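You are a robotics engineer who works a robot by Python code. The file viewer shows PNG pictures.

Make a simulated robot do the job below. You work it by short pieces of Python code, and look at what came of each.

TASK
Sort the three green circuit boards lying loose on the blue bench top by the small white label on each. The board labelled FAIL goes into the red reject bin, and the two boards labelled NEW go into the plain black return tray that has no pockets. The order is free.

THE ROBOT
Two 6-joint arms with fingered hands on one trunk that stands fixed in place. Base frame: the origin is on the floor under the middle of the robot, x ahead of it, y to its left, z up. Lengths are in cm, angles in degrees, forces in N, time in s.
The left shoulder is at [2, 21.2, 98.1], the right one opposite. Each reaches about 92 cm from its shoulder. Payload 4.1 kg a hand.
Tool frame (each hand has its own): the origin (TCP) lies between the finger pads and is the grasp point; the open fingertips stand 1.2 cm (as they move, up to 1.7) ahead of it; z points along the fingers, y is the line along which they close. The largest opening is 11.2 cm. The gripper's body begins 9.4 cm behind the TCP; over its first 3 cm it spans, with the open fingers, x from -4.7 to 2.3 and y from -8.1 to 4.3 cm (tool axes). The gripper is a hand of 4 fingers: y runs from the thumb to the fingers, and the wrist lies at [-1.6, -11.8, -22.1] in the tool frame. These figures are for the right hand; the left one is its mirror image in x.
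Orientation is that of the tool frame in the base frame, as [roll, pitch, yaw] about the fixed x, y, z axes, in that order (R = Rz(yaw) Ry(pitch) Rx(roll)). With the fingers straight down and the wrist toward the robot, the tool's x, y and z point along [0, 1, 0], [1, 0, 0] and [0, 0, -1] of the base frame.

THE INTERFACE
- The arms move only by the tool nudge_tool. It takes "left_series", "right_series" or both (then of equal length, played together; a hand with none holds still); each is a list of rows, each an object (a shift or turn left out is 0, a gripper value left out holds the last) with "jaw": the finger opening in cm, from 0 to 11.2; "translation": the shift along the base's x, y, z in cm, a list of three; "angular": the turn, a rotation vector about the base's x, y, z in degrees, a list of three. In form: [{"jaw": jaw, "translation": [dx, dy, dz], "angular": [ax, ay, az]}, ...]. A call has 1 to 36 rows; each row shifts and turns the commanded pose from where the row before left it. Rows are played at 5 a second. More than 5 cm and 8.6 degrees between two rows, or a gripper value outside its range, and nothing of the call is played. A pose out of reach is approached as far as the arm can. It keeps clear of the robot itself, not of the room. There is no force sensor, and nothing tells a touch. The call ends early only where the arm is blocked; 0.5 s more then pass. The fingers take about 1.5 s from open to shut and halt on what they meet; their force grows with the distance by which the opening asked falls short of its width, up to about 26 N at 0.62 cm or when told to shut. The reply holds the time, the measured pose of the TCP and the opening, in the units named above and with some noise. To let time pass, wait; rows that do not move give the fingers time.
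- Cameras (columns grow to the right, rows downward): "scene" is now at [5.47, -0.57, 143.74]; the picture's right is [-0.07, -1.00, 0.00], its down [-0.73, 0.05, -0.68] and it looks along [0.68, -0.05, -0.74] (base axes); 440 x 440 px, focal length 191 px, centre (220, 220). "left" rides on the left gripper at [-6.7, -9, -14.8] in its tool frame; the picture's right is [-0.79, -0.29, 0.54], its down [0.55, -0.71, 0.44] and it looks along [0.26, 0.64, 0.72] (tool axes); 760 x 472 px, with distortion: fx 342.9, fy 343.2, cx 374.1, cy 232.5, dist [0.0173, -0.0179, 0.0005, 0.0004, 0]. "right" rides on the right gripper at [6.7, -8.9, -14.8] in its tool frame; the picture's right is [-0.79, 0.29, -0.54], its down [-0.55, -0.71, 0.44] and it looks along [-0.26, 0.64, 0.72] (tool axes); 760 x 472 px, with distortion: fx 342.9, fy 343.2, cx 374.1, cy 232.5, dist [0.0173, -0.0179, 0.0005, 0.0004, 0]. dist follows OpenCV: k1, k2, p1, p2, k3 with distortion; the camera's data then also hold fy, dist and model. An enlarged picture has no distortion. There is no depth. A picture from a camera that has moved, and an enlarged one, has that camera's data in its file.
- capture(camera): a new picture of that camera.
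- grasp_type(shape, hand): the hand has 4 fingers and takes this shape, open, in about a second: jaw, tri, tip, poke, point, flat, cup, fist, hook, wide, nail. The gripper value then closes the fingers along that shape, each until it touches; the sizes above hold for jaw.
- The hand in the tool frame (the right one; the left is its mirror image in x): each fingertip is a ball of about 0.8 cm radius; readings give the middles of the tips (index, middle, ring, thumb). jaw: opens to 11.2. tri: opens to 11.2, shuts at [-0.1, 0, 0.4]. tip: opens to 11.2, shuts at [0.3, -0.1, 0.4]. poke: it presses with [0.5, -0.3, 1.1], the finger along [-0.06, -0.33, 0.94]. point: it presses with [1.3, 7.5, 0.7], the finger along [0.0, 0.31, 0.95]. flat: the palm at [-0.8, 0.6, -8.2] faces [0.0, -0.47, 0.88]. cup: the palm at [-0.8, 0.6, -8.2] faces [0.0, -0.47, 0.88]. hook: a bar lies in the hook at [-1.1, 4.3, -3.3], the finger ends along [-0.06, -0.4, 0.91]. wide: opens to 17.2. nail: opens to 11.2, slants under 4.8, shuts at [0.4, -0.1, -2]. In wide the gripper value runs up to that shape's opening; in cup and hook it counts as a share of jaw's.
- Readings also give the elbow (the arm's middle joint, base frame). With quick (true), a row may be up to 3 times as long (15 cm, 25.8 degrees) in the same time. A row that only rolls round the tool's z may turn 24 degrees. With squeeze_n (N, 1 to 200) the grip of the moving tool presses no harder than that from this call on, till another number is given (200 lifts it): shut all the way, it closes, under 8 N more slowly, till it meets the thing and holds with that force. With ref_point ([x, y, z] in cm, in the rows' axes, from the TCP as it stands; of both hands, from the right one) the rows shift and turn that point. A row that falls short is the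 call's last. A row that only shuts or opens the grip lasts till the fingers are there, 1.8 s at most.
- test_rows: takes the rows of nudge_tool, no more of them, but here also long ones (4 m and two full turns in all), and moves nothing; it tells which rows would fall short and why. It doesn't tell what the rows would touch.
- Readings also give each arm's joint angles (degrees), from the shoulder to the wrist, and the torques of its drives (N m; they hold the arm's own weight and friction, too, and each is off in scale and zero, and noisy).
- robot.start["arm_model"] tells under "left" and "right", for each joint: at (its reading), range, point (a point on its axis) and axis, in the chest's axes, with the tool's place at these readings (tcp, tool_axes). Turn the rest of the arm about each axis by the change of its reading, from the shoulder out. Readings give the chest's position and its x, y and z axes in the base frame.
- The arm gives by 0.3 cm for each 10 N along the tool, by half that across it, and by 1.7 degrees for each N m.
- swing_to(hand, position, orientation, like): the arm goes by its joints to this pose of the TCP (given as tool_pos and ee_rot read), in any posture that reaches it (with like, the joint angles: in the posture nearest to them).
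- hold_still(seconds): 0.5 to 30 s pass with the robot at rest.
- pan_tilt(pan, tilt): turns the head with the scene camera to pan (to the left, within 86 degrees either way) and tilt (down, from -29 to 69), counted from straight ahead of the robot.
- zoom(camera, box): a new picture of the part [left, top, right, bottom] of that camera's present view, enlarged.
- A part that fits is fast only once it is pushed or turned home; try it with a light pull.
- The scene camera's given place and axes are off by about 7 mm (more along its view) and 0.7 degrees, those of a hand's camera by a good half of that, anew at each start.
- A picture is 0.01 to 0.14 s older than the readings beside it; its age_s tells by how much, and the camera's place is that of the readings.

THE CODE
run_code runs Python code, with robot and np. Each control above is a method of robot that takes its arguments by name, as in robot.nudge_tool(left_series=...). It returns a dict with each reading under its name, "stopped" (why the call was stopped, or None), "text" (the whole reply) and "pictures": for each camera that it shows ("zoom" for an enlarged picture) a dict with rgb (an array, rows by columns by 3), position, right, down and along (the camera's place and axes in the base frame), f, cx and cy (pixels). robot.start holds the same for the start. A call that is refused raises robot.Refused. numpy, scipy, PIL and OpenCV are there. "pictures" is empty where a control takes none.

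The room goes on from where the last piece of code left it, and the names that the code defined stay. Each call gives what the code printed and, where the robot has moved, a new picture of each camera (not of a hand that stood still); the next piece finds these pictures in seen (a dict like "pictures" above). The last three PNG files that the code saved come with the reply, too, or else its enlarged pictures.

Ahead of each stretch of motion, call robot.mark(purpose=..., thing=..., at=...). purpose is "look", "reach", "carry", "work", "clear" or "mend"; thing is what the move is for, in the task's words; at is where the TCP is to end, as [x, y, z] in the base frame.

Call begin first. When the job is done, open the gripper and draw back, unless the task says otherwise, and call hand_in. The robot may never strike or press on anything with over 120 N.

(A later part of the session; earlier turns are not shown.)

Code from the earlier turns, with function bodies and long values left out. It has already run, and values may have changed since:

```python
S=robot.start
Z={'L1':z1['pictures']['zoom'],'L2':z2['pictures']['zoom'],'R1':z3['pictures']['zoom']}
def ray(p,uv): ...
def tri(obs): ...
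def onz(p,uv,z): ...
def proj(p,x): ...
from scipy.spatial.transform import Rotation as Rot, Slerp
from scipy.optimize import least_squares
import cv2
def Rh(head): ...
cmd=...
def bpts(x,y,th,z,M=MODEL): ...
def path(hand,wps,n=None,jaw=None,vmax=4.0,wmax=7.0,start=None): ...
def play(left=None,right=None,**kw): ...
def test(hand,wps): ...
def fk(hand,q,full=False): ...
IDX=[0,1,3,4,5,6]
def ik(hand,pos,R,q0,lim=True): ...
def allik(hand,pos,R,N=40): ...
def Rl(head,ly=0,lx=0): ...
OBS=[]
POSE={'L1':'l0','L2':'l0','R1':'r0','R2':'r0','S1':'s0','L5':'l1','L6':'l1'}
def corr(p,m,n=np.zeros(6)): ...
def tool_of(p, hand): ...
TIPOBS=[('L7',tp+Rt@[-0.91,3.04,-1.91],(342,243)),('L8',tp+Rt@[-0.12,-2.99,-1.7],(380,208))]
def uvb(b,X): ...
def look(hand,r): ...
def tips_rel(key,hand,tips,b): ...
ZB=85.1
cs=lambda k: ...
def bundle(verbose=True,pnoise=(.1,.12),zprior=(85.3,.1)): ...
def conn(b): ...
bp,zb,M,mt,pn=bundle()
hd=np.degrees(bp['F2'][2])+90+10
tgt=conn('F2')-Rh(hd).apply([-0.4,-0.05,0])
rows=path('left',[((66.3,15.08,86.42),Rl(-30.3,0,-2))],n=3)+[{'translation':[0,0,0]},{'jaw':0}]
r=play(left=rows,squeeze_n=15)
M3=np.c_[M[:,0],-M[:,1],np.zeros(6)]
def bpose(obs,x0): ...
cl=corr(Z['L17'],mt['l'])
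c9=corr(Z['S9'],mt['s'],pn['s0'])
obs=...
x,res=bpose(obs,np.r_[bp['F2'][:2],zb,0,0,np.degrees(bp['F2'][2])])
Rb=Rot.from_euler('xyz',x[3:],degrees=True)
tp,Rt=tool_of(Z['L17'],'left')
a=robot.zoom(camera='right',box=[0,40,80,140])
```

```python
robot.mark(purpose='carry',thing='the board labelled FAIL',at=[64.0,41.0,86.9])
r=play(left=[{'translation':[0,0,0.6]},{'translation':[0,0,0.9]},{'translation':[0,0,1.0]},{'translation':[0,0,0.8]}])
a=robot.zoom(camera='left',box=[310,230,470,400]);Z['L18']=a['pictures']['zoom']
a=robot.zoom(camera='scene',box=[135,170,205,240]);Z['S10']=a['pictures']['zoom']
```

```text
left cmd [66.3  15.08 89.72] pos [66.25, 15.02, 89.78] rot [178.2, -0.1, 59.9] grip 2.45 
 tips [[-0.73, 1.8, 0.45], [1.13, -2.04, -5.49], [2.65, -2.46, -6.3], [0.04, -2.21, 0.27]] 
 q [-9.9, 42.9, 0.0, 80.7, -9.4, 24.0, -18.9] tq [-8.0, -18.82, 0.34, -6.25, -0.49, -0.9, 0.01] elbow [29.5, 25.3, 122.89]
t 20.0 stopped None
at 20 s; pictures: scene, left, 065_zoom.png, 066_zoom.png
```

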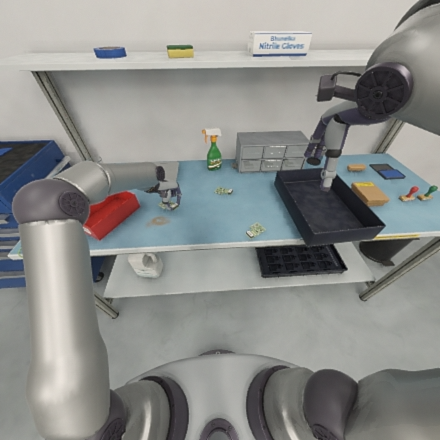

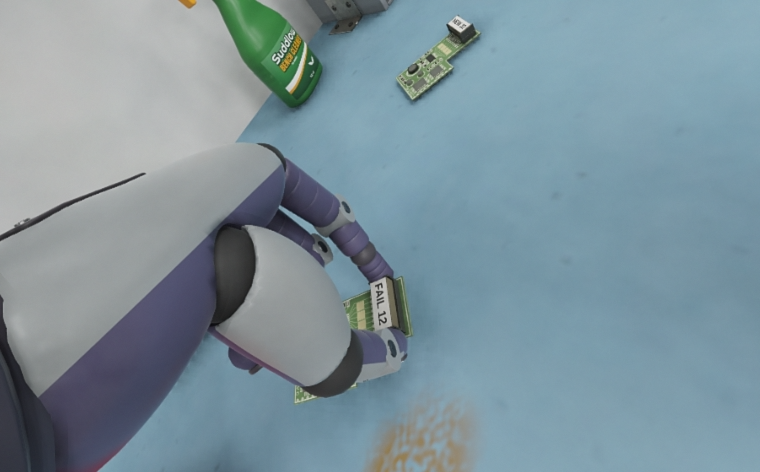

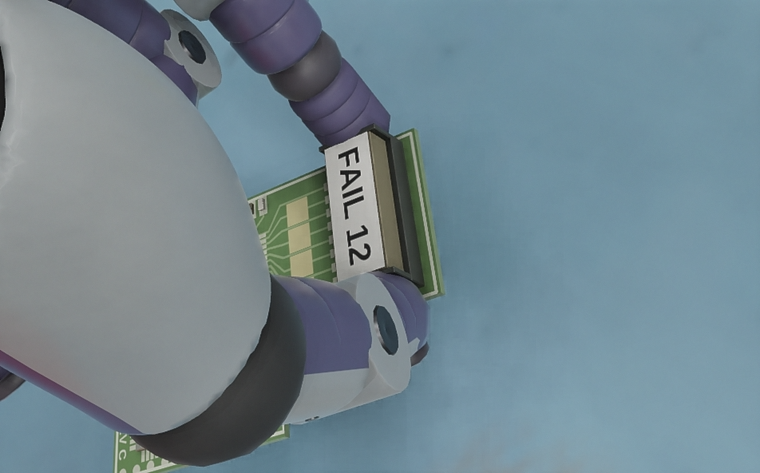

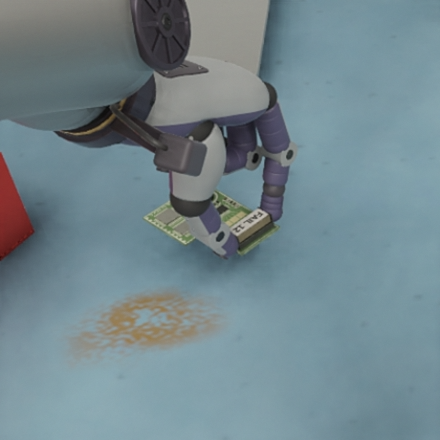

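```python
cl=corr(Z['L18'],mt['l']);c9=corr(Z['S10'],mt['s'],pn['s0'])
obs=[(cl,M3[2],(415,128)),(cl,M3[3],(443,295)),(cl,M3[5],(288,434)),(c9,M3[0],(145,217)),(c9,M3[5],(186,245)),(c9,M3[3],(243,255))]
x,res=bpose(obs,x+[0,0,3.3,0,0,0]);print(x.round(2),res.round(1))
Rb=Rot.from_euler('xyz',x[3:],degrees=True);W=x[:3]+Rb.apply(M3);print(W.round(2))
inhand=cmd['left'][1].inv().apply(W-cmd['left'][0]);print(inhand.round(2))
rim=np.array([onz(cs('S3'),uv,ZB+7.5) for uv in [(149,286),(312,163),(223,127),(55,238)]]);bc=rim.mean(0)
Rp=Rl(-22,0,-2)
ctr=(inhand.max(0)+inhand.min(0))/2
tb=bc-Rp.apply(ctr)*[1,1,0]+Rh(-32).apply([0.4,0.5,0]);print(bc,tb)
ax=np.array([[np.cos(np.radians(-32.2)),np.sin(np.radians(-32.2))],[-np.sin(np.radians(-32.2)),np.cos(np.radians(-32.2))]])
print('rim',((rim-bc)[:,:2]@ax.T).round(1).tolist());print('board',((tb+Rp.apply(inhand)-bc)[:,:2]@ax.T).round(1).tolist())
box=np.array([[a,b,0] for a in(-2.6,5.2) for b in(-7.3,7)]);print('hand',((tb+Rp.apply(box)-bc)[:,:2]@ax.T).round(1).tolist())
```

```text
[  72.12   18.86   88.42    1.45   -1.47 -133.1 ] [-0.5  0.9  0.4  0.1  0.2  0.8  1.4 -0.7  2.5 -1.3  0.9 -1.6]
[[68.37 22.37 88.29]
 [72.12 18.86 88.42]
 [66.45 12.81 88.63]
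 [63.92 15.18 88.55]
 [66.48 17.92 88.45]
 [65.27 19.06 88.41]]
[[ 7.34 -1.94  1.36]
 [ 6.2   3.07  1.41]
 [-1.89  1.24  1.13]
 [-1.12 -2.14  1.1 ]
 [ 2.54 -1.32  1.22]
 [ 2.91 -2.94  1.21]]
[65.30973737 43.42512521 92.6       ] [64.82477849 41.01147509 92.6       ]
rim [[-10.6, -7.2], [10.8, -7.4], [10.7, 7.4], [-10.9, 7.2]]
board [[-2.3, 4.6], [2.8, 4.4], [2.5, -3.9], [-1.0, -3.8], [-0.8, -0.0], [-2.5, 0.1]]
hand [[-5.8, -6.2], [8.2, -3.6], [-7.2, 1.5], [6.8, 4.1]]
at 20 s; pictures: none, as the robot has not moved
```

```python
Rp=Rl(-25,0,-2);tb=np.array([64.7,41.2])
robot.mark(purpose='carry',thing='the board labelled FAIL',at=[64.7,41.2,86.8])
rows=path('left',[((66.2,17,96),Rl(-30,0,-2)),((65.8,25,97.3),Rl(-28,0,-2)),((64.9,38.5,97),Rp),((tb[0],tb[1],94.5),Rp),((tb[0],tb[1],87.6),Rp)],vmax=2.6)
print(len(rows))
r=play(left=rows)
look('left',r)
a=robot.zoom(camera='left',box=[250,150,570,420]);Z['L19']=a['pictures']['zoom']
a=robot.zoom(camera='scene',box=[60,160,150,250]);Z['S11']=a['pictures']['zoom']
```

```text
17
left cmd [64.7 41.2 87.6] pos [64.74, 41.33, 87.53] rot [177.9, 0.1, 64.8] grip 2.45 
 tips [[-0.73, 1.8, 0.45], [1.13, -2.04, -5.49], [2.65, -2.46, -6.3], [0.04, -2.21, 0.27]] 
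 q [16.3, 43.4, 0.0, 61.0, 12.6, 42.6, -54.5] tq [-7.61, -20.52, 0.37, -5.96, -0.11, -0.56, 0.07] elbow [29.0, 37.19, 118.61]
t 23.9 stopped None
fk [64.65 41.31 87.45]
at 24 s; pictures: scene, left, 069_zoom.png, 070_zoom.png
```

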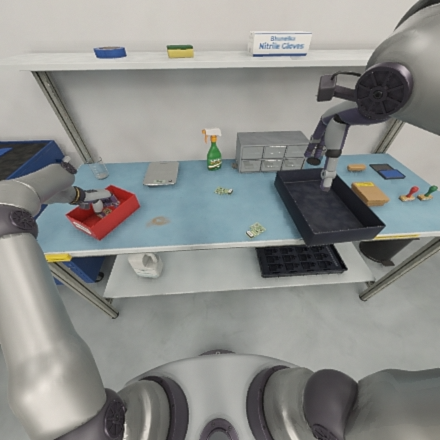

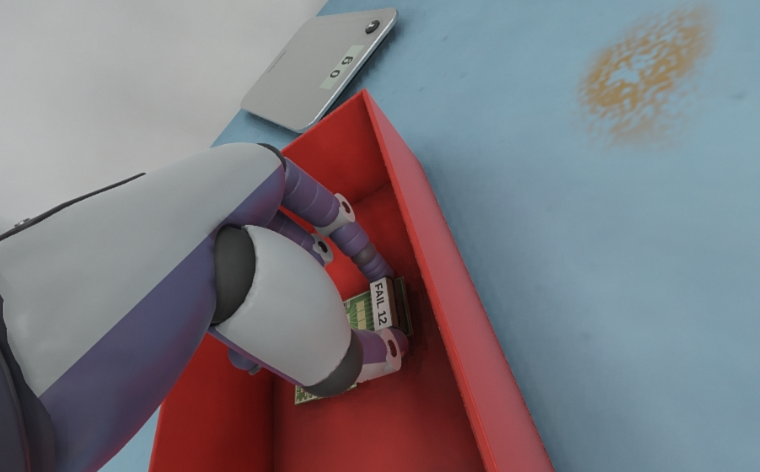

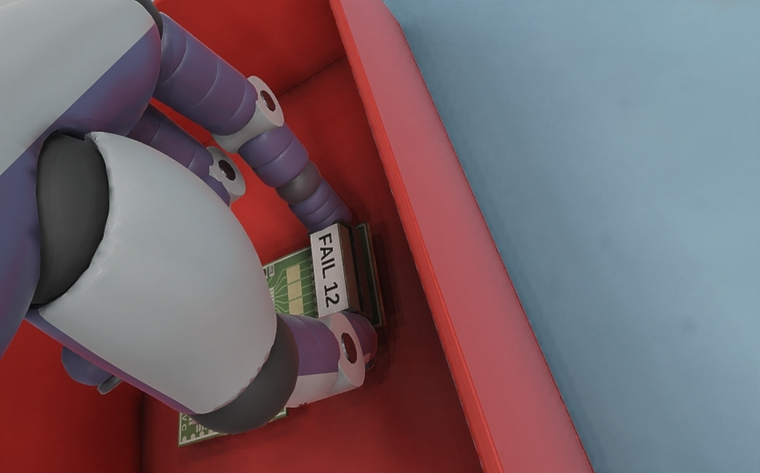

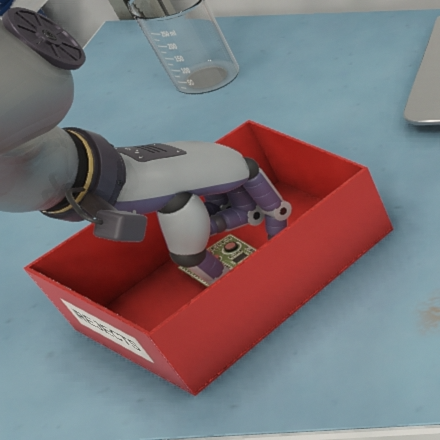

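```python
r=play(left=[{'translation':[0,0,-0.5]},{'translation':[0,0,-0.3]},{'translation':[0,0,0]}])
robot.mark(purpose='clear',thing='the board labelled FAIL',at=[60,43,105])
rows=[{'jaw':5.0}]+path('left',[((64.7,41.2,96),Rp),((60,43,105),Rl(-15))],vmax=3.5)
r=play(left=rows)
a=robot.zoom(camera='left',box=[250,150,570,420]);Z['L20']=a['pictures']['zoom']
a=robot.zoom(camera='scene',box=[60,160,150,250]);Z['S12']=a['pictures']['zoom']
```

```text
left cmd [64.7 41.2 86.8] pos [64.87, 41.31, 86.82] rot [177.9, 0.1, 64.8] grip 2.45 
 tips [[-0.73, 1.8, 0.45], [1.13, -2.04, -5.49], [2.65, -2.46, -6.3], [0.04, -2.21, 0.27]] 
 q [16.4, 43.9, 0.0, 61.3, 12.9, 41.8, -54.9] tq [-7.38, -19.84, 0.3, -6.01, -0.17, -0.48, 0.04] elbow [29.29, 37.17, 117.97]
t 24.6 stopped None
left cmd [ 60.  43. 105.] pos [59.98, 42.87, 105.05] rot [179.9, 0.2, 74.8] grip 4.86 
 tips [[-0.87, 3.23, 0.52], [1.07, -1.48, -3.45], [2.69, -2.2, -4.51], [0.06, -3.4, 0.25]] 
 q [10.2, 28.7, 0.0, 57.6, -1.1, 57.3, -31.5] tq [-6.12, -16.24, 0.37, -6.28, -0.26, -0.71, -0.01] elbow [22.8, 35.24, 125.77]
t 27.8 stopped None
at 28 s; pictures: scene, left, 074_zoom.png, 075_zoom.png
```

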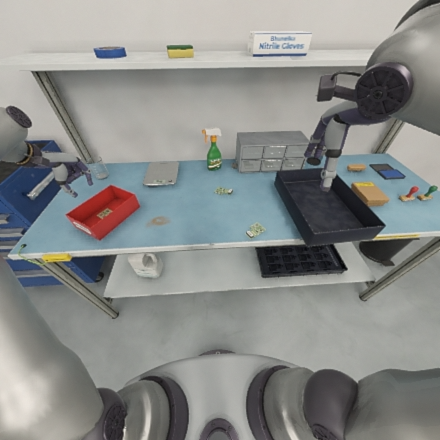

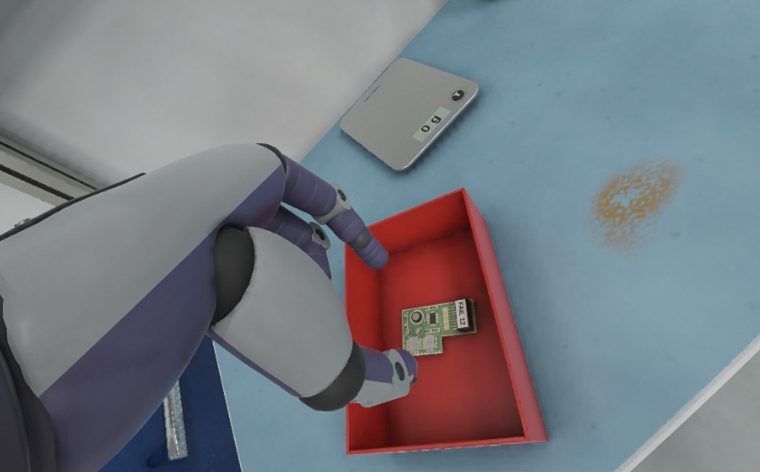

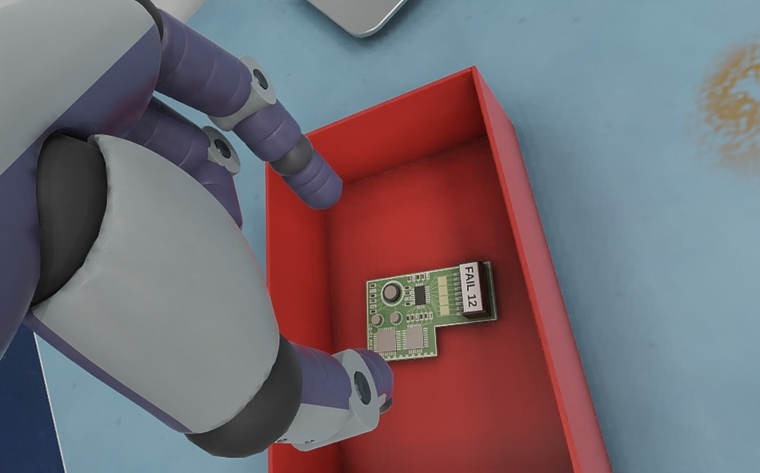

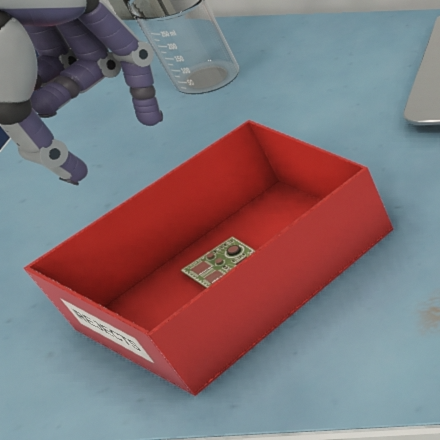

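```python
MID=np.array([0.42,-0.1,0.4])   # middle between the right hand's tips, tool frame
def grasp_pose(b,lean,dz=0,off=11):
    ph=np.degrees(bp[b][2])+90;ph=(ph+180)%360-180
    axis=np.array([np.cos(np.radians(ph)),np.sin(np.radians(ph)),0])
    R=Rot.from_rotvec(axis*np.radians(lean))*Rl(ph-off,0,-2)
    c=conn(b).copy();c[2]=86.02+dz
    return c-R.apply(MID),R
q0=S['right_joint angles']
for b in ('N31','N32'):
    print(b,conn(b))
    for lean in (0,5,10,15,20):
        p,R=grasp_pose(b,lean)
        out=[]
        q=q0
        for dz in (12,6,3,0):
            q,e=ik('right',p+[0,0,dz],R,q);out.append((q.round(0)[IDX].tolist(),round(e,2)))
        print(lean,R.apply([0,0,1]).round(2),out[0],out[-1])
print('tray',[onz(cs('S2'),uv,ZB+8).round(1) for uv in [(159,304),(50,121),(215,110),(369,280)]],[onz(cs('S2'),uv,ZB).round(1) for uv in [(138,343),(41,160),(335,319)]])
```

```text
N31 [ 51.15547147 -15.34213337  85.26181658]
0 [-0.03 -0.01 -1.  ] ([-21.0, 52.0, 55.0, -18.0, 115.0, 172.0], np.float64(7.04)) ([-17.0, 67.0, 45.0, -18.0, 115.0, 172.0], np.float64(5.91))
5 [ 0.01 -0.09 -1.  ] ([-21.0, 53.0, 54.0, -22.0, 115.0, 172.0], np.float64(7.91)) ([-17.0, 68.0, 43.0, -21.0, 115.0, 172.0], np.float64(7.35))
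10 [ 0.06 -0.16 -0.99] ([-22.0, 54.0, 53.0, -25.0, 115.0, 172.0], np.float64(8.93)) ([-18.0, 69.0, 42.0, -25.0, 115.0, 172.0], np.float64(8.78))
15 [ 0.1  -0.23 -0.97] ([-23.0, 55.0, 52.0, -29.0, 115.0, 172.0], np.float64(10.03)) ([-19.0, 71.0, 39.0, -28.0, 115.0, 172.0], np.float64(10.2))
20 [ 0.15 -0.3  -0.94] ([-24.0, 56.0, 50.0, -32.0, 115.0, 172.0], np.float64(11.19)) ([-19.0, 73.0, 37.0, -32.0, 115.0, 172.0], np.float64(11.58))
N32 [ 78.18719255 -10.26268443  85.26181658]
0 [ 0.03 -0.02 -1.  ] ([-23.0, 72.0, 23.0, -56.0, 73.0, 70.0], np.float64(3.32)) ([-20.0, 81.0, 24.0, -57.0, 67.0, 76.0], np.float64(1.23))
5 [ 0.07  0.05 -1.  ] ([-23.0, 72.0, 23.0, -53.0, 70.0, 71.0], np.float64(2.37)) ([-19.0, 81.0, 24.0, -55.0, 65.0, 76.0], np.float64(0.23))
10 [ 0.11  0.13 -0.99] ([-22.0, 71.0, 23.0, -50.0, 68.0, 72.0], np.float64(1.4)) ([-18.0, 71.0, 44.0, -59.0, 54.0, 89.0], np.float64(0.0))
15 [ 0.16  0.2  -0.97] ([-21.0, 71.0, 22.0, -47.0, 66.0, 73.0], np.float64(0.43)) ([-16.0, 67.0, 55.0, -62.0, 46.0, 97.0], np.float64(0.0))
20 [ 0.2   0.27 -0.94] ([-20.0, 63.0, 40.0, -48.0, 56.0, 82.0], np.float64(0.0)) ([-15.0, 63.0, 63.0, -67.0, 39.0, 105.0], np.float64(0.0))
tray [array([ 44.2, -35.7,  93.1]), array([ 83.1, -33.3,  93.1]), array([ 84.5, -61.9,  93.1]), array([ 46.1, -62.8,  93.1])] [array([ 44.2, -35.9,  85.1]), array([ 83.3, -33.5,  85.1]), array([ 46.2, -63.4,  85.1])]
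at 28 s; pictures: none, as the robot has not moved
```

```python
def grasp_pose(b,lean,dz=0,off=11,lx=-2):
    ph=np.degrees(bp[b][2])+90;ph=(ph+90)%180-90
    axis=np.array([np.cos(np.radians(ph)),np.sin(np.radians(ph)),0])
    R=Rot.from_rotvec(axis*np.radians(lean))*Rl(ph-off,0,lx)
    c=conn(b).copy();c[2]=86.02+dz
    return c-R.apply(MID),R
def trace(hand,rows,q,start=None,every=2):
    p,R=start or cmd[hand];q=np.array(q,float);worst=0;dq=0
    for i,row in enumerate(rows):
        p=p+row.get('translation',[0,0,0]);R=Rot.from_rotvec(np.radians(row.get('angular',[0,0,0])))*R
        q2,e=ik(hand,p,R,q);dq=max(dq,np.abs(q2-q).max());q=q2;worst=max(worst,e)
        if every and (i%every==0 or i==len(rows)-1):print('   ',p.round(1),q.round(0)[IDX],round(e,2))
    print('  worst',round(worst,2),'max joint step',round(dq,1),'end',q.round(0)[IDX])
    return q,(p,R)
for lean in (0,5,10,15):
    p,R=grasp_pose('N31',lean);print(lean,p.round(2),R.apply([0,0,1]).round(2))
    q,st=trace('right',path('right',[(p+[-1,-1,10],R),(p,R)]),q0,every=0)
```

```text
0 [ 51.39 -15.7   86.42] [ 0.03  0.01 -1.  ]
  worst 0.55 max joint step 48.0 end [   4.   26.  124. -164.    7.  132.]
5 [ 51.4  -15.73  86.38] [-0.01  0.09 -1.  ]
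  worst 1.41 max joint step 98.9 end [   5.   27.  121. -164.    0.  135.]
10 [ 51.42 -15.76  86.34] [-0.06  0.16 -0.99]
  worst 0.34 max joint step 13.1 end [ -8.  27. 120. -16.   2.   0.]
15 [ 51.43 -15.78  86.3 ] [-0.1   0.23 -0.97]
  worst 0.0 max joint step 15.5 end [ -6.  29. 110.  16.  12. -30.]
at 28 s; pictures: none, as the robot has not moved
```

```python
def yawed(R,d):return Rot.from_euler('z',d,degrees=True)*R
p1,R1=grasp_pose('N31',19)
print('reach N31');q,st=trace('right',path('right',[(p1+[-1,-1,10],R1),(p1,R1)]),q0,every=3)
for dy in (-20,-35):
    T1=np.array([58,-45,86.7]);RT1=yawed(R1,dy)
    print('carry',dy);q1,st1=trace('right',path('right',[(p1+[0,-1,10],R1),((55,-32,97.5),yawed(R1,dy*.6)),(T1+[0,1,10],RT1),(T1,RT1)],start=st,vmax=2.6),q,start=st,every=4)
p2,R2=grasp_pose('N32',15)
print('reach N32');q2,st2=trace('right',path('right',[(T1+[0,0,11],RT1),((70,-22,97),yawed(R2,10)),(p2+[-1,-1,5],R2),(p2,R2)],start=st1),q1,start=st1,every=3)
for dy in (0,15):
    T2=np.array([71,-50,86.7]);RT2=yawed(R2,dy)
    print('carry',dy);q3,st3=trace('right',path('right',[(p2+[0,0,3],R2),((74,-18,96),R2),((72,-32,97.5),yawed(R2,dy*.6)),(T2+[0,1,10],RT2),(T2,RT2)],start=st2,vmax=2.6),q2,start=st2,every=4)
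```

```text
reach N31
    [ 40.2 -23.8 121. ] [-36.  -5.  99. -42.  71.  48.] 0.0
    [ 44.1 -21.2 111.7] [-24.  -1. 109. -31.  47.  35.] 0.0
    [ 48.4 -18.2 101.2] [-12.  11. 109.  -6.  30.   2.] 0.0
    [ 51.  -16.2  90.4] [ -5.  25. 106.  18.  22. -29.] 0.0
    [ 51.4 -15.8  86.3] [ -3.  30. 107.  25.  18. -38.] 0.0
  worst 0.0 max joint step 15.8 end [ -3.  30. 107.  25.  18. -38.]
carry -20
    [ 51.4 -15.9  87.4] [ -4.  29. 106.  22.  19. -35.] 0.0
    [ 51.6 -17.6  95.8] [ -6.  21. 101.  12.  30. -22.] 0.0
    [ 53.8 -26.9  97.1] [  4.  21.  93.  12.  37. -23.] 0.0
    [ 56.2 -36.6  97.2] [ 14.  25.  80.  13.  44. -26.] 0.0
    [ 58.  -44.2  94.2] [ 21.  32.  68.  15.  48. -29.] 0.0
    [ 58.  -45.   86.7] [ 25.  37.  72.  21.  41. -38.] 0.0
  worst 0.0 max joint step 4.5 end [ 25.  37.  72.  21.  41. -38.]
carry -35
    [ 51.4 -15.9  87.4] [ -4.  29. 106.  22.  19. -35.] 0.0
    [ 51.6 -17.6  95.8] [ -6.  21. 101.  12.  30. -21.] 0.0
    [ 53.8 -26.9  97.1] [  2.  19.  97.   7.  31. -14.] 0.0
    [ 56.2 -36.6  97.2] [11. 21. 89.  4. 32. -9.] 0.0
    [ 58.  -44.2  94.2] [19. 27. 82.  5. 32. -8.] 0.0
    [ 58.  -45.   86.7] [ 22.  32.  84.  12.  24. -18.] 0.0
  worst 0.0 max joint step 4.4 end [ 22.  32.  84.  12.  24. -18.]
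reach N32
    [ 58.  -45.   88.5] [ 22.  31.  84.  10.  26. -16.] 0.0
    [ 58.9 -43.3  97. ] [16. 26. 80.  0. 34. -2.] 0.0
    [ 64.1 -33.4  97.3] [  3.  28.  91. -38.  25.  48.] 0.0
    [ 69.6 -22.9  96.7] [ -9.  38.  85. -60.  33.  82.] 0.0
    [ 75.4 -13.9  92.3] [-16.  56.  66. -61.  45.  94.] 0.0
    [ 77.9 -10.7  86.3] [-16.  67.  55. -62.  46.  97.] 0.0
  worst 0.0 max joint step 18.5 end [-16.  67.  55. -62.  46.  97.]
carry 0
    [ 77.9 -10.7  87.4] [-17.  66.  54. -61.  47.  95.] 0.0
    [ 75.3 -15.6  93.8] [-15.  54.  65. -60.  47.  93.] 0.0
    [ 73.1 -24.4  96.7] [ -9.  45.  72. -58.  43.  87.] 0.0
    [ 71.9 -34.2  97.4] [ -1.  41.  71. -52.  39.  74.] 0.0
    [ 71.3 -44.1  96.9] [  8.  43.  60. -40.  40.  55.] 0.0
    [ 71.  -49.5  91.7] [ 14.  47.  57. -36.  35.  48.] 0.0
    [ 71.  -50.   86.7] [ 17.  49.  63. -42.  28.  54.] 0.0
  worst 0.0 max joint step 5.7 end [ 17.  49.  63. -42.  28.  54.]
carry 15
    [ 77.9 -10.7  87.4] [-17.  66.  54. -61.  47.  95.] 0.0
    [ 75.3 -15.6  93.8] [-15.  54.  65. -60.  47.  93.] 0.0
    [ 73.1 -24.4  96.7] [ -8.  44.  72. -56.  40.  81.] 0.0
    [ 71.9 -34.2  97.4] [  1.  41.  68. -41.  37.  56.] 0.0
    [ 71.3 -44.1  96.9] [ 10.  45.  49. -22.  44.  27.] 0.0
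    [ 71.  -49.5  91.7] [ 16.  51.  41. -13.  44.  14.] 0.0
    [ 71.  -50.   86.7] [ 18.  53.  47. -13.  36.  14.] 0.0
  worst 0.0 max joint step 7.9 end [ 18.  53.  47. -13.  36.  14.]
at 28 s; pictures: none, as the robot has not moved
```

```python
rows=path('right',[(p1+[-1,-0.5,11],R1),(p1+[0,0,3],R1)],jaw=4.8,vmax=3.6,wmax=6)
t=robot.test_rows(right_series=rows+[{'translation':[0,0,-3]}]);print(t['text'])
if 'every row is in reach' in t['text']:
    robot.mark(purpose='reach',thing='the board labelled NEW 31',at=p1.round(1).tolist())
    r=robot.grasp_type(shape='tip',hand='right')
    r=play(right=rows,squeeze_n=15)
    look('right',r)
    a=robot.zoom(camera='right',box=[250,200,490,420]);Z['R10']=a['pictures']['zoom']
    a=robot.zoom(camera='scene',box=[220,190,294,264]);Z['S13']=a['pictures']['zoom']
```

```text
every row is in reach
right fingertips at the last pose, as now bent (base frame): [[56.9, -12.4, 86.1], [57.7, -14.4, 85.4], [58.5, -16.5, 85.1], [45.4, -18.0, 86.3]]
right cmd [ 51.44 -15.8   89.26] pos [51.39, -15.75, 89.49] rot [-178.2, -18.6, 110.4] grip 4.79 
 tips [[0.83, 3.01, 0.51], [-1.05, -1.44, -3.46], [-2.76, -2.22, -4.52], [0.01, -3.35, 0.21]] 
 q [-5.3, 27.0, 0.0, 105.8, 18.5, 20.5, -29.9] tq [-4.97, -15.36, -0.54, -4.91, -0.16, -0.54, -0.03] elbow [22.12, -29.95, 128.27]
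t 31.8 stopped None
fk [ 51.59 -15.7   89.34]
at 32 s; pictures: scene, right, 080_zoom.png, 081_zoom.png
```

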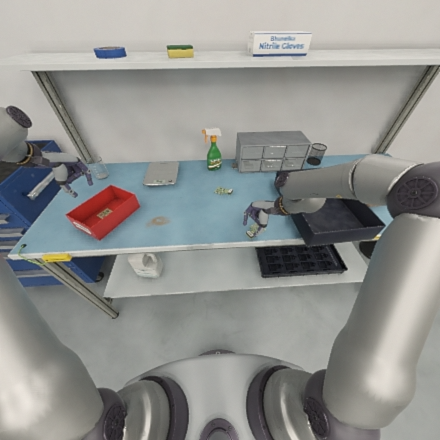

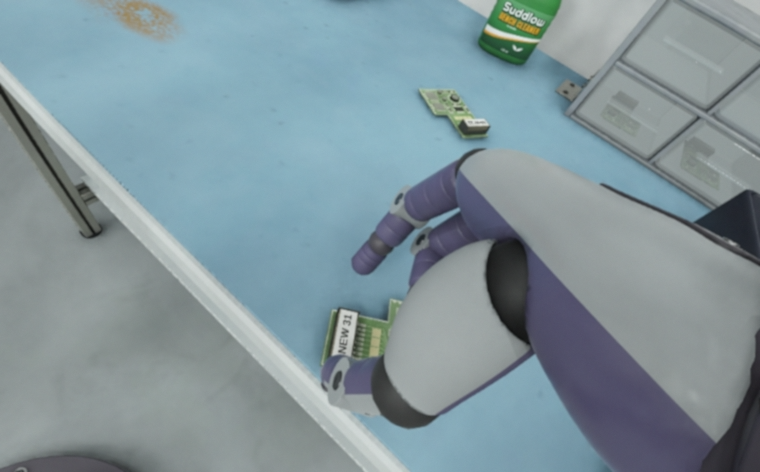

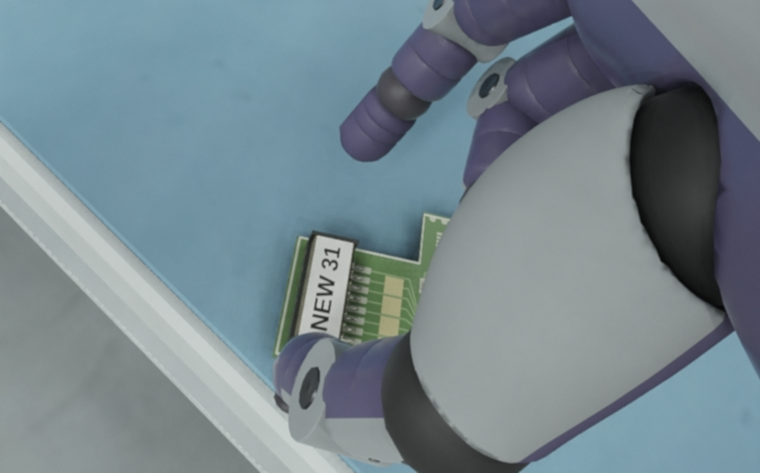

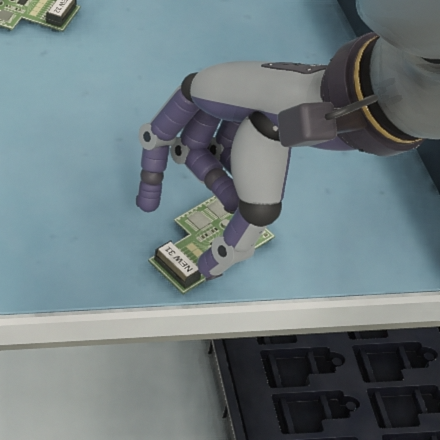

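```python
for i,uv in zip((2,3,4,5),[(275,355),(299,236),(419,263),(423,213)]):OBS.append(('R10','N31',i,uv))
POSE['R10']='r1'
tp,Rt=tool_of(Z['R10'],'right');print(tp);TIPOBS.append(('R10',tp+Rt@r['right_fingertips'][0],(366,136)))
bp,zb,M,mt,pn=bundle()
tips_rel('R10','right',r['right_fingertips'],'N31')
Rr=Rot.from_euler('xyz',r['right_ee_rot'],degrees=True)
for base in (np.array(r['right_tool_pos']),fk('right',r['right_joint angles'])[0]):
    for i in (0,3):
        X=base+Rr.apply(r['right_fingertips'][i]);print(X.round(2),uvb('N31',X),proj(cs('S13'),X).round(0))
print(grasp_pose('N31',19)[0])
a=robot.zoom(camera='right',box=[400,70,510,150]);Z['R11']=a['pictures']['zoom']
```

```text
[ 51.52321286 -15.65005204  89.27750041]
cost 41.2 n 253 z 85.24 +- 0.08 dims [8.31 5.15 3.48 4.55]
F [73.02  1.34] -101.6 +- [0.1  0.08] connector [[69.87 -5.39 85.24]]
N31 [ 53.56 -22.51] 122.0 +- [0.1  0.09] connector [[ 51.2  -15.47  85.24]]
N32 [83.43 -4.9 ] -120.6 +- [0.12 0.09] connector [[ 78.26 -10.24  85.24]]
F2 [72.06 19.28] -130.2 +- [0.11 0.1 ] connector [[66.07 14.89 85.24]]
l [ 0.04 -0.05 -0.31  0.03  0.48  0.12]
r [ 0.24 -0.38  0.08 -0.18  0.04 -0.22]
s [-0.02 -0.21 -1.23  0.28 -0.08 -0.05]
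tcp [ 51.53 -15.63  89.35]
[ 53.99 -13.66  89.04] uv [7.27 5.05] centre above board top 3.8 px [369. 136.]
[ 51.03 -18.07  92.34] uv [5.1  0.21] centre above board top 7.1 px [480. 283.]
[ 51.02 -20.18  92.83] uv [ 3.32 -0.92] centre above board top 7.58 px [575. 351.]
[ 48.37 -16.77  89.26] uv [ 7.62 -1.35] centre above board top 4.02 px [317. 377.]
[ 53.85 -13.79  89.18] [7.24 4.87] [153. 200.]
[ 48.23 -16.88  89.39] [ 7.6  -1.53] [217. 262.]
[ 54.06 -13.74  89.03] [7.17 5.07] [152. 199.]
[ 48.43 -16.83  89.24] [ 7.53 -1.34] [215. 261.]
[ 51.46013068 -15.86753105  86.26170935]
at 32 s; pictures: 083_zoom.png
```

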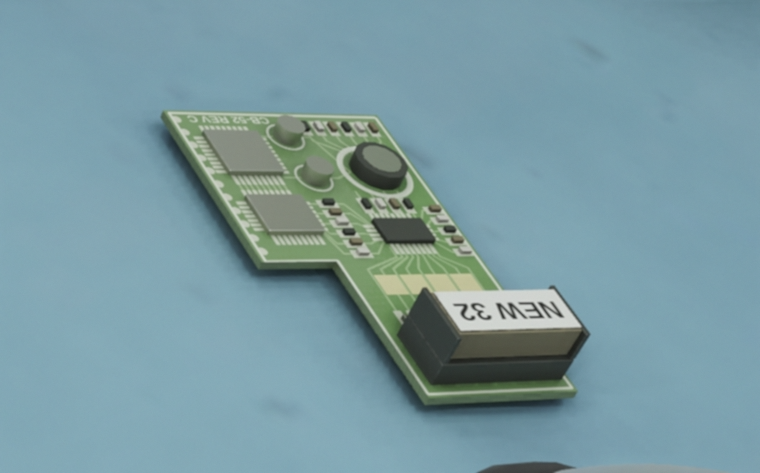

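```python
R1=R1*Rot.from_euler('x',-1,degrees=True)
p1=cmd['right'][0]+[-0.03,-0.15,-3.08]
rows=path('right',[(p1,R1)],n=3)+[{'translation':[0,0,0]},{'jaw':0}]
r=play(right=rows,squeeze_n=15)
look('right',r)
a=robot.zoom(camera='right',box=[290,230,450,400]);Z['R12']=a['pictures']['zoom']
a=robot.zoom(camera='scene',box=[220,190,294,264]);Z['S14']=a['pictures']['zoom']
```

```text
right cmd [ 51.41 -15.95  86.18] pos [51.45, -15.86, 86.33] rot [-179.3, -18.7, 110.3] grip 2.36 
 tips [[0.68, 1.3, 0.46], [-1.08, -2.0, -4.53], [-2.74, -2.44, -5.54], [-0.03, -2.86, 0.3]] 
 q [-3.0, 29.6, 0.0, 107.0, 27.7, 16.6, -40.9] tq [-5.23, -15.06, -0.42, -5.2, -0.25, -0.66, -0.11] elbow [23.46, -30.68, 127.2]
t 35.1 stopped None
fk [ 51.44 -15.86  86.3 ]
at 35 s; pictures: scene, right, 085_zoom.png, 086_zoom.png
```

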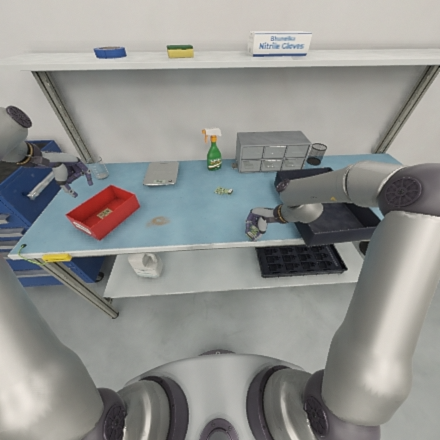

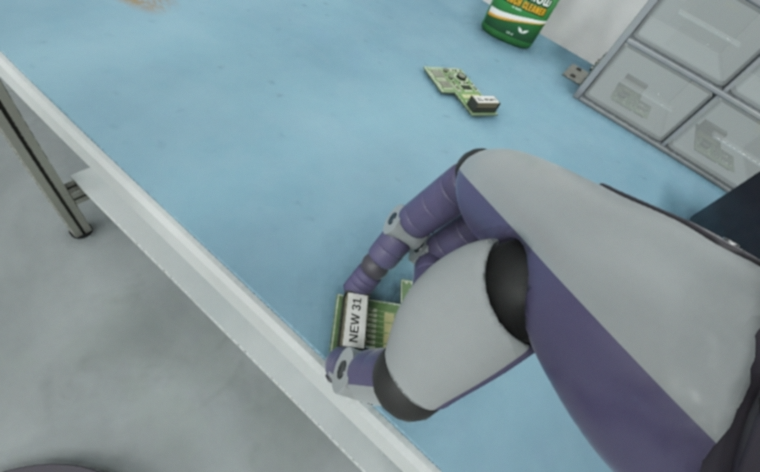

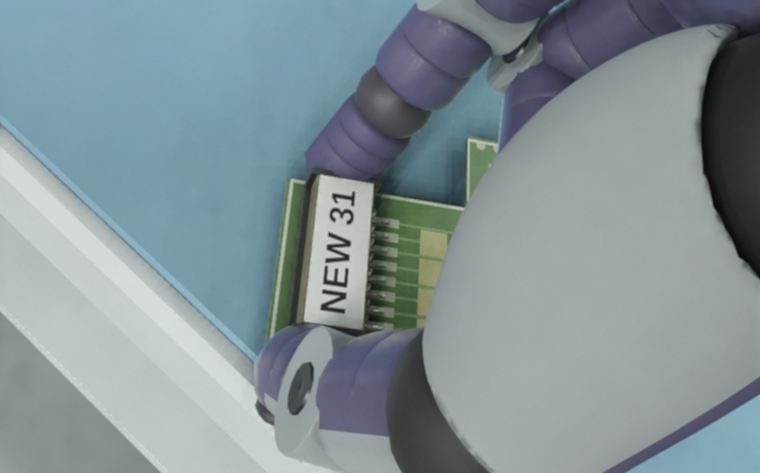

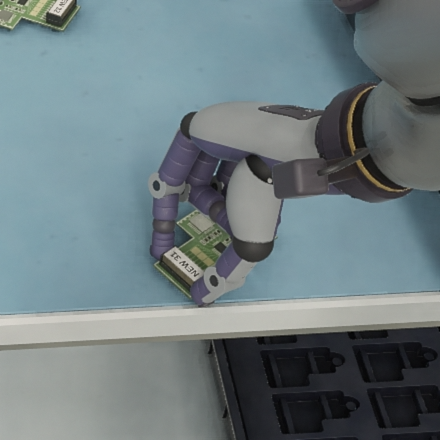

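```python
robot.mark(purpose='carry',thing='the board labelled NEW 31',at=[57,-45,86.7])
r=play(right=[{'translation':[0,0,0.6]},{'translation':[0,0,0.9]},{'translation':[0,0,1.0]},{'translation':[0,0,0.8]}])
a=robot.zoom(camera='right',box=[290,230,450,400]);Z['R13']=a['pictures']['zoom']
a=robot.zoom(camera='scene',box=[220,190,294,264]);Z['S15']=a['pictures']['zoom']
a=robot.zoom(camera='scene',box=[260,140,410,270]);Z['S16']=a['pictures']['zoom']
```

```text
right cmd [ 51.41 -15.95  89.48] pos [51.37, -15.93, 89.61] rot [-179.4, -18.6, 110.3] grip 2.29 
 tips [[0.75, 1.29, 0.49], [-1.1, -1.99, -5.47], [-2.76, -2.38, -6.36], [-0.25, -2.76, 0.27]] 
 q [-4.9, 26.1, 0.0, 106.7, 20.7, 19.5, -32.2] tq [-5.48, -14.4, -0.52, -5.18, -0.11, -0.43, -0.04] elbow [21.82, -30.29, 128.42]
t 36.4 stopped None
at 36 s; pictures: scene, right, 089_zoom.png, 090_zoom.png, 091_zoom.png
```

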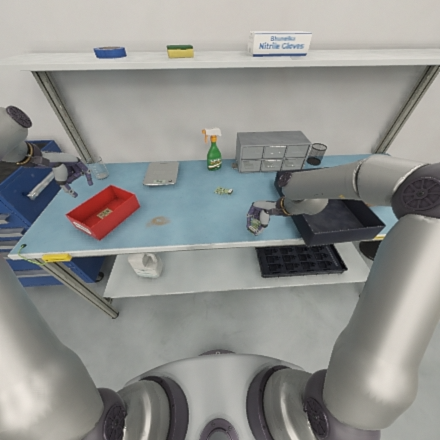

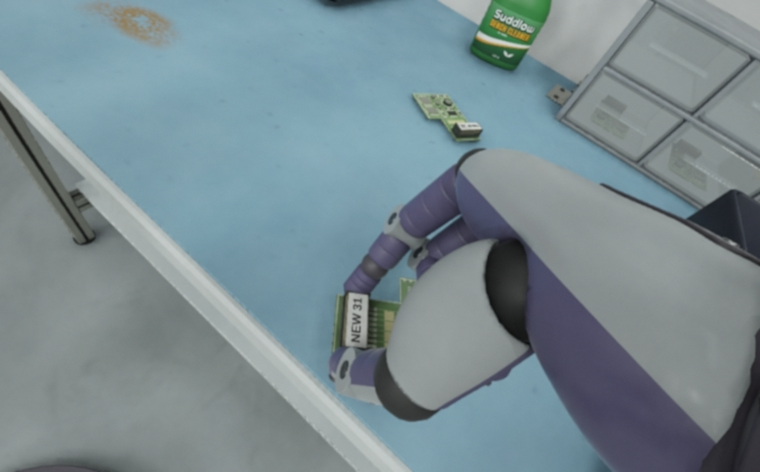

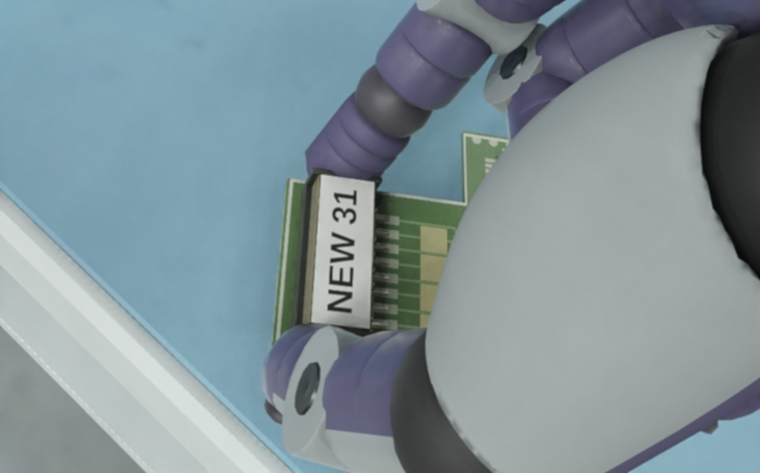

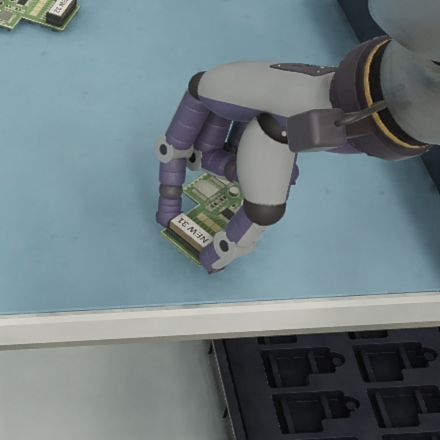

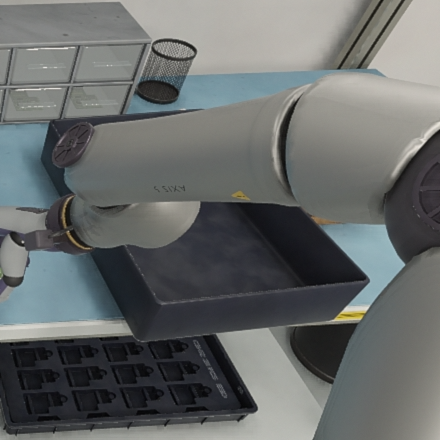

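```python
T1=np.array([59,-45,86.55]);RT1=yawed(R1,-26)
robot.mark(purpose='carry',thing='the board labelled NEW 31',at=T1.tolist())
rows=path('right',[((52.2,-18,96.3),yawed(R1,-2)),((54.5,-27,97.8),yawed(R1,-11)),((58.3,-42,97.5),yawed(R1,-24)),(T1+[0,0,8],RT1),(T1+[0,0,1.0],RT1)],vmax=2.7)
trace('right',rows,r['right_joint angles'],every=0)
r=play(right=rows)
look('right',r)
a=robot.zoom(camera='right',box=[230,170,530,420]);Z['R14']=a['pictures']['zoom']
a=robot.zoom(camera='scene',box=[270,160,390,260]);Z['S17']=a['pictures']['zoom']
```

```text
worst 0.0 max joint step 3.6 end [ 24.  35.  75.  18.  34. -30.]
right cmd [ 59.   -45.    87.55] pos [59.06, -45.11, 87.26] rot [-179.2, -18.9, 84.4] grip 2.29 
 tips [[0.75, 1.29, 0.49], [-1.1, -1.99, -5.47], [-2.76, -2.38, -6.36], [-0.01, -2.82, 0.27]] 
 q [23.8, 35.6, 0.0, 74.4, 18.4, 34.6, -30.7] tq [-6.02, -20.66, -0.64, -5.54, -0.14, -0.53, 0.0] elbow [24.47, -40.37, 121.14]
t 40.6 stopped None
fk [ 59.05 -45.15  87.29]
at 41 s; pictures: scene, right, 094_zoom.png, 095_zoom.png
```

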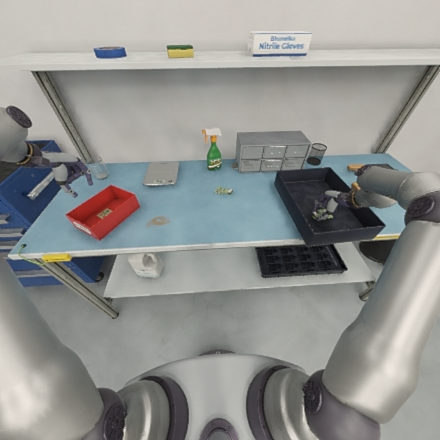

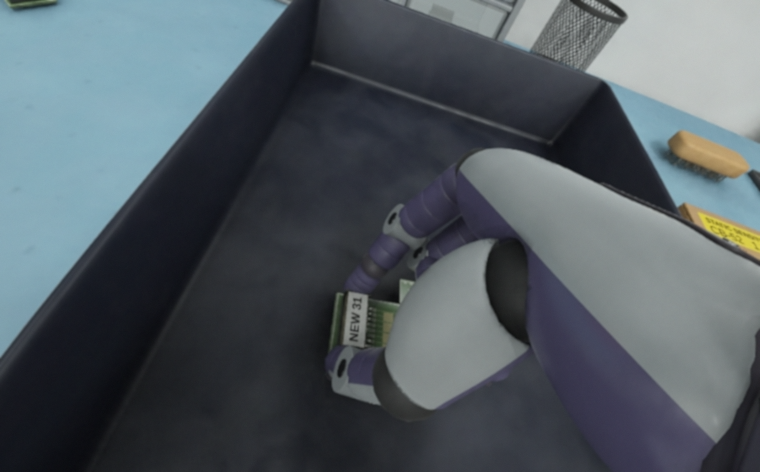

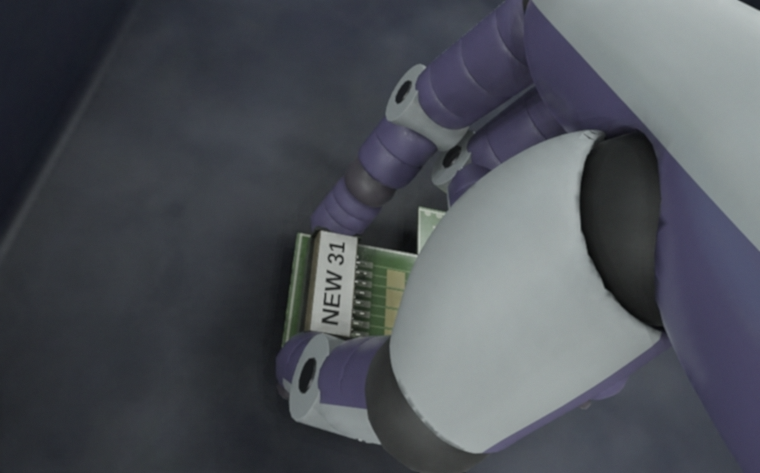

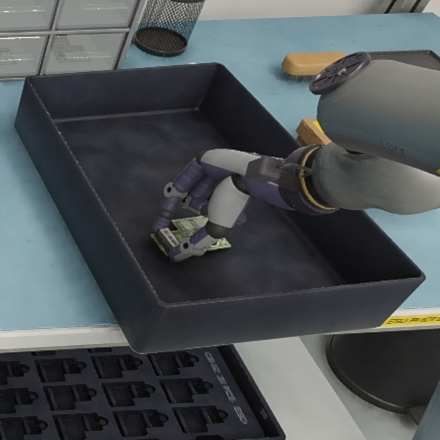

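```python
def und(p,uv):
    K=np.array([[p['f'],0,p['cx']],[0,p['fy'],p['cy']],[0,0,1]])
    return cv2.undistortPoints(np.array([[uv]],float),K,p['dist'],P=K)[0,0]
pr=seen['right'];cr=corr(pr,mt['r']);c17=cs('S17')
for a_,b_ in (((311,63),(53,119)),((553,143),(200,107))):
    print(tri([(cr,und(pr,a_)),(c17,b_)]))
print(tri([(cr,und(pr,(607,80))),(c17,(220,63))]))
```

```text
(array([ 77.54401243, -35.98190797,  89.69292453]), array([0.63, 0.63]))
(array([ 84.78655201, -60.46458962,  85.99821648]), array([0.13, 0.13]))
(array([ 84.98697066, -60.55320563,  93.08496435]), array([0., 0.]))
at 41 s; pictures: none, as the robot has not moved
```

```python
r=play(right=[{'translation':[0,0,-0.4]},{'translation':[0,0,-0.25]}])
look('right',r)
a=robot.zoom(camera='right',box=[230,170,530,420]);Z['R15']=a['pictures']['zoom']
```

```text
right cmd [ 59.  -45.   86.9] pos [58.98, -45.19, 86.91] rot [-179.2, -18.8, 84.3] grip 2.29 
 tips [[0.75, 1.29, 0.49], [-1.1, -1.99, -5.47], [-2.76, -2.38, -6.36], [-0.01, -2.82, 0.27]] 
 q [24.0, 35.8, 0.0, 74.9, 18.9, 33.9, -31.5] tq [-5.87, -20.01, -0.6, -5.95, -0.25, -0.4, 0.05] elbow [24.79, -40.33, 120.86]
t 41.4 stopped None
fk [ 58.97 -45.15  86.81]
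at 41 s; pictures: scene, right, 098_zoom.png
```

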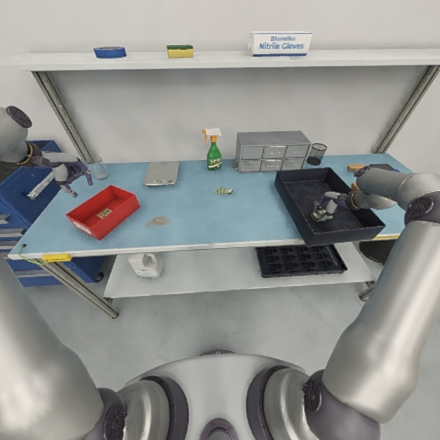

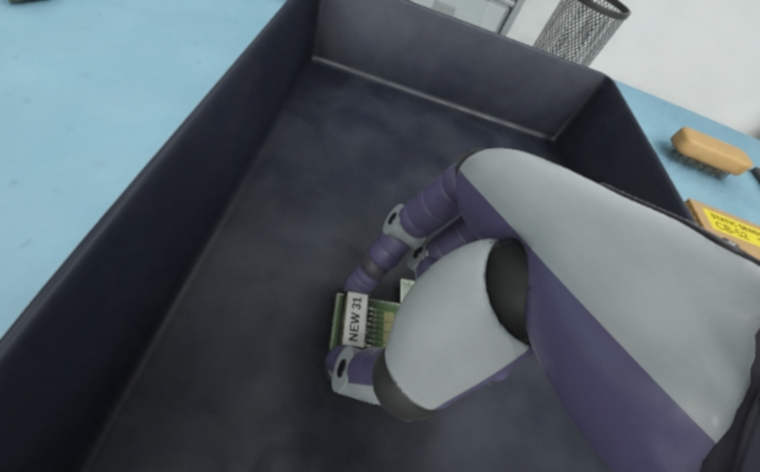

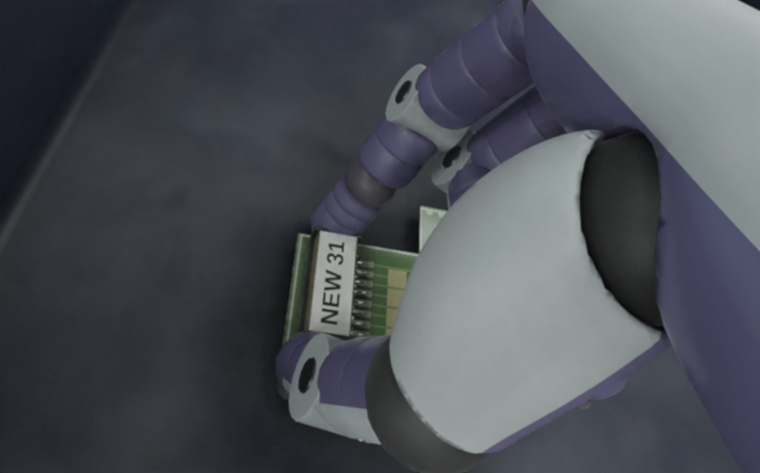

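```python
for i,uv in enumerate([(162,112),(378,117),(577,393),(425,400),(336,263),(260,264)]):OBS.append(('R11','N32',i,uv))
POSE['R11']='r1'
bp,zb,M,mt,pn=bundle()
MID=np.array([0.38,-0.15,0.38])
p2,R2=grasp_pose('N32',15,off=12,lx=-3);print(p2)
st=[cmd['right'][0]+[0,0,-0.2],cmd['right'][1]]
up=st[0]+[0.3,0.5,9.5]
rowsA=path('right',[(up,RT1),((64,-33,98),yawed(R2,22)),((73,-18,95.5),yawed(R2,4)),(p2+[-0.5,-0.5,5.5],R2),(p2+[0,0,3],R2)],start=st,vmax=3.4,wmax=5)
print(len(rowsA));trace('right',rowsA+[{'translation':[0,0,-3]}],r['right_joint angles'],start=st,every=3)
print(robot.test_rows(right_series=[{'translation':[0,0,-0.2]}]+rowsA+[{'translation':[0,0,-3]}])['text'])
```

```text
cost 45.2 n 265 z 85.24 +- 0.08 dims [8.32 5.16 3.48 4.56]
F [73.02  1.33] -101.6 +- [0.1  0.08] connector [[69.86 -5.39 85.24]]
N31 [ 53.55 -22.53] 122.0 +- [0.1  0.09] connector [[ 51.2  -15.48  85.24]]
N32 [83.42 -4.92] -120.6 +- [0.11 0.09] connector [[ 78.25 -10.25  85.24]]
F2 [72.06 19.27] -130.3 +- [0.11 0.1 ] connector [[66.06 14.89 85.24]]
l [ 0.04 -0.04 -0.31  0.03  0.5   0.12]
r [ 0.23 -0.42  0.06 -0.25  0.06 -0.27]
s [-0.01 -0.23 -1.24  0.26 -0.08 -0.05]
[ 78.00975425 -10.73905619  86.29093917]
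18
    [ 59.  -44.9  88.1] [ 23.  35.  75.  18.  35. -30.] 0.0
    [ 59.7 -43.6  95.6] [ 19.  30.  71.  10.  41. -19.] 0.0
    [ 63.  -35.4  97.6] [  5.  27.  88. -26.  26.  30.] 0.0
    [ 67.5 -27.1  97. ] [ -4.  33.  91. -59.  28.  76.] 0.0
    [ 72.4 -19.1  95.5] [-13.  45.  78. -64.  40.  93.] 0.0
    [ 77.  -12.1  91.9] [-18.  61.  56. -60.  50.  94.] 0.0
    [ 78.  -10.7  86.3] [-16.  67.  55. -64.  47.  99.] 0.0
  worst 0.0 max joint step 20.5 end [-16.  67.  55. -64.  47.  99.]
every row is in reach
right fingertips at the last pose, as now bent (base frame): [[79.5, -11.0, 86.0], [74.8, -11.2, 91.4], [73.3, -12.3, 91.7], [76.0, -8.8, 86.0]]
at 41 s; pictures: scene
```

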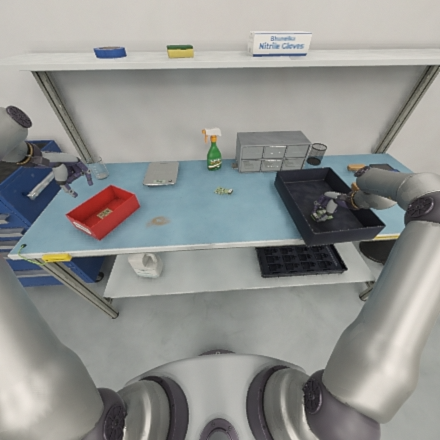

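```python
r=play(right=[{'translation':[0,0,-0.2]}])
robot.mark(purpose='clear',thing='the board labelled NEW 31',at=up.round(1).tolist())
r=play(right=[{'jaw':4.8}]+path('right',[(up,RT1)],n=4))
a=robot.zoom(camera='scene',box=[270,160,390,260]);Z['S18']=a['pictures']['zoom']
robot.mark(purpose='reach',thing='the board labelled NEW 32',at=p2.round(1).tolist())
r=play(right=path('right',[((64,-33,98),yawed(R2,22)),((73,-18,95.5),yawed(R2,4)),(p2+[-0.5,-0.5,5.5],R2),(p2+[0,0,3],R2)],vmax=3.4,wmax=5))
look('right',r)
a=robot.zoom(camera='right',box=[230,200,470,420]);Z['R16']=a['pictures']['zoom']
a=robot.zoom(camera='scene',box=[190,150,264,224]);Z['S19']=a['pictures']['zoom']
```

```text
right cmd [ 59.  -45.   86.7] pos [58.98, -45.14, 86.9] rot [-179.1, -18.6, 84.3] grip 2.29 
 tips [[0.75, 1.29, 0.49], [-1.1, -1.99, -5.47], [-2.76, -2.38, -6.36], [-0.01, -2.82, 0.27]] 
 q [23.9, 35.8, 0.0, 75.0, 18.8, 33.8, -31.3] tq [-5.76, -18.39, -0.62, -5.12, -0.13, -0.24, -0.06] elbow [24.71, -40.28, 120.99]
t 42.1 stopped None
right cmd [ 59.3 -44.5  96.2] pos [59.06, -44.6, 96.56] rot [-179.2, -18.7, 84.4] grip 5.02 
 tips [[0.97, 3.11, 0.36], [-1.09, -1.61, -3.47], [-2.69, -2.19, -4.59], [0.05, -3.39, 0.35]] 
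 q [19.6, 29.8, 0.0, 69.3, 11.1, 44.0, -20.1] tq [-5.87, -18.6, -0.45, -5.84, -0.16, -0.59, -0.02] elbow [22.36, -38.22, 124.46]
t 44.3 stopped None
right cmd [ 78.01 -10.74  89.29] pos [78.06, -10.77, 89.21] rot [-179.7, -14.6, 46.9] grip 5.02 
 tips [[0.97, 3.11, 0.36], [-1.09, -1.61, -3.47], [-2.69, -2.19, -4.59], [0.05, -3.39, 0.35]] 
 q [-17.7, 66.4, 0.0, 50.3, -59.1, 50.4, 93.6] tq [-8.0, -23.69, -0.72, -6.31, -1.21, -0.44, -0.02] elbow [35.63, -14.67, 112.74]
t 47.8 stopped None
fk [ 78.05 -10.72  89.21]
at 48 s; pictures: scene, right, 104_zoom.png, 106_zoom.png, 107_zoom.png
```

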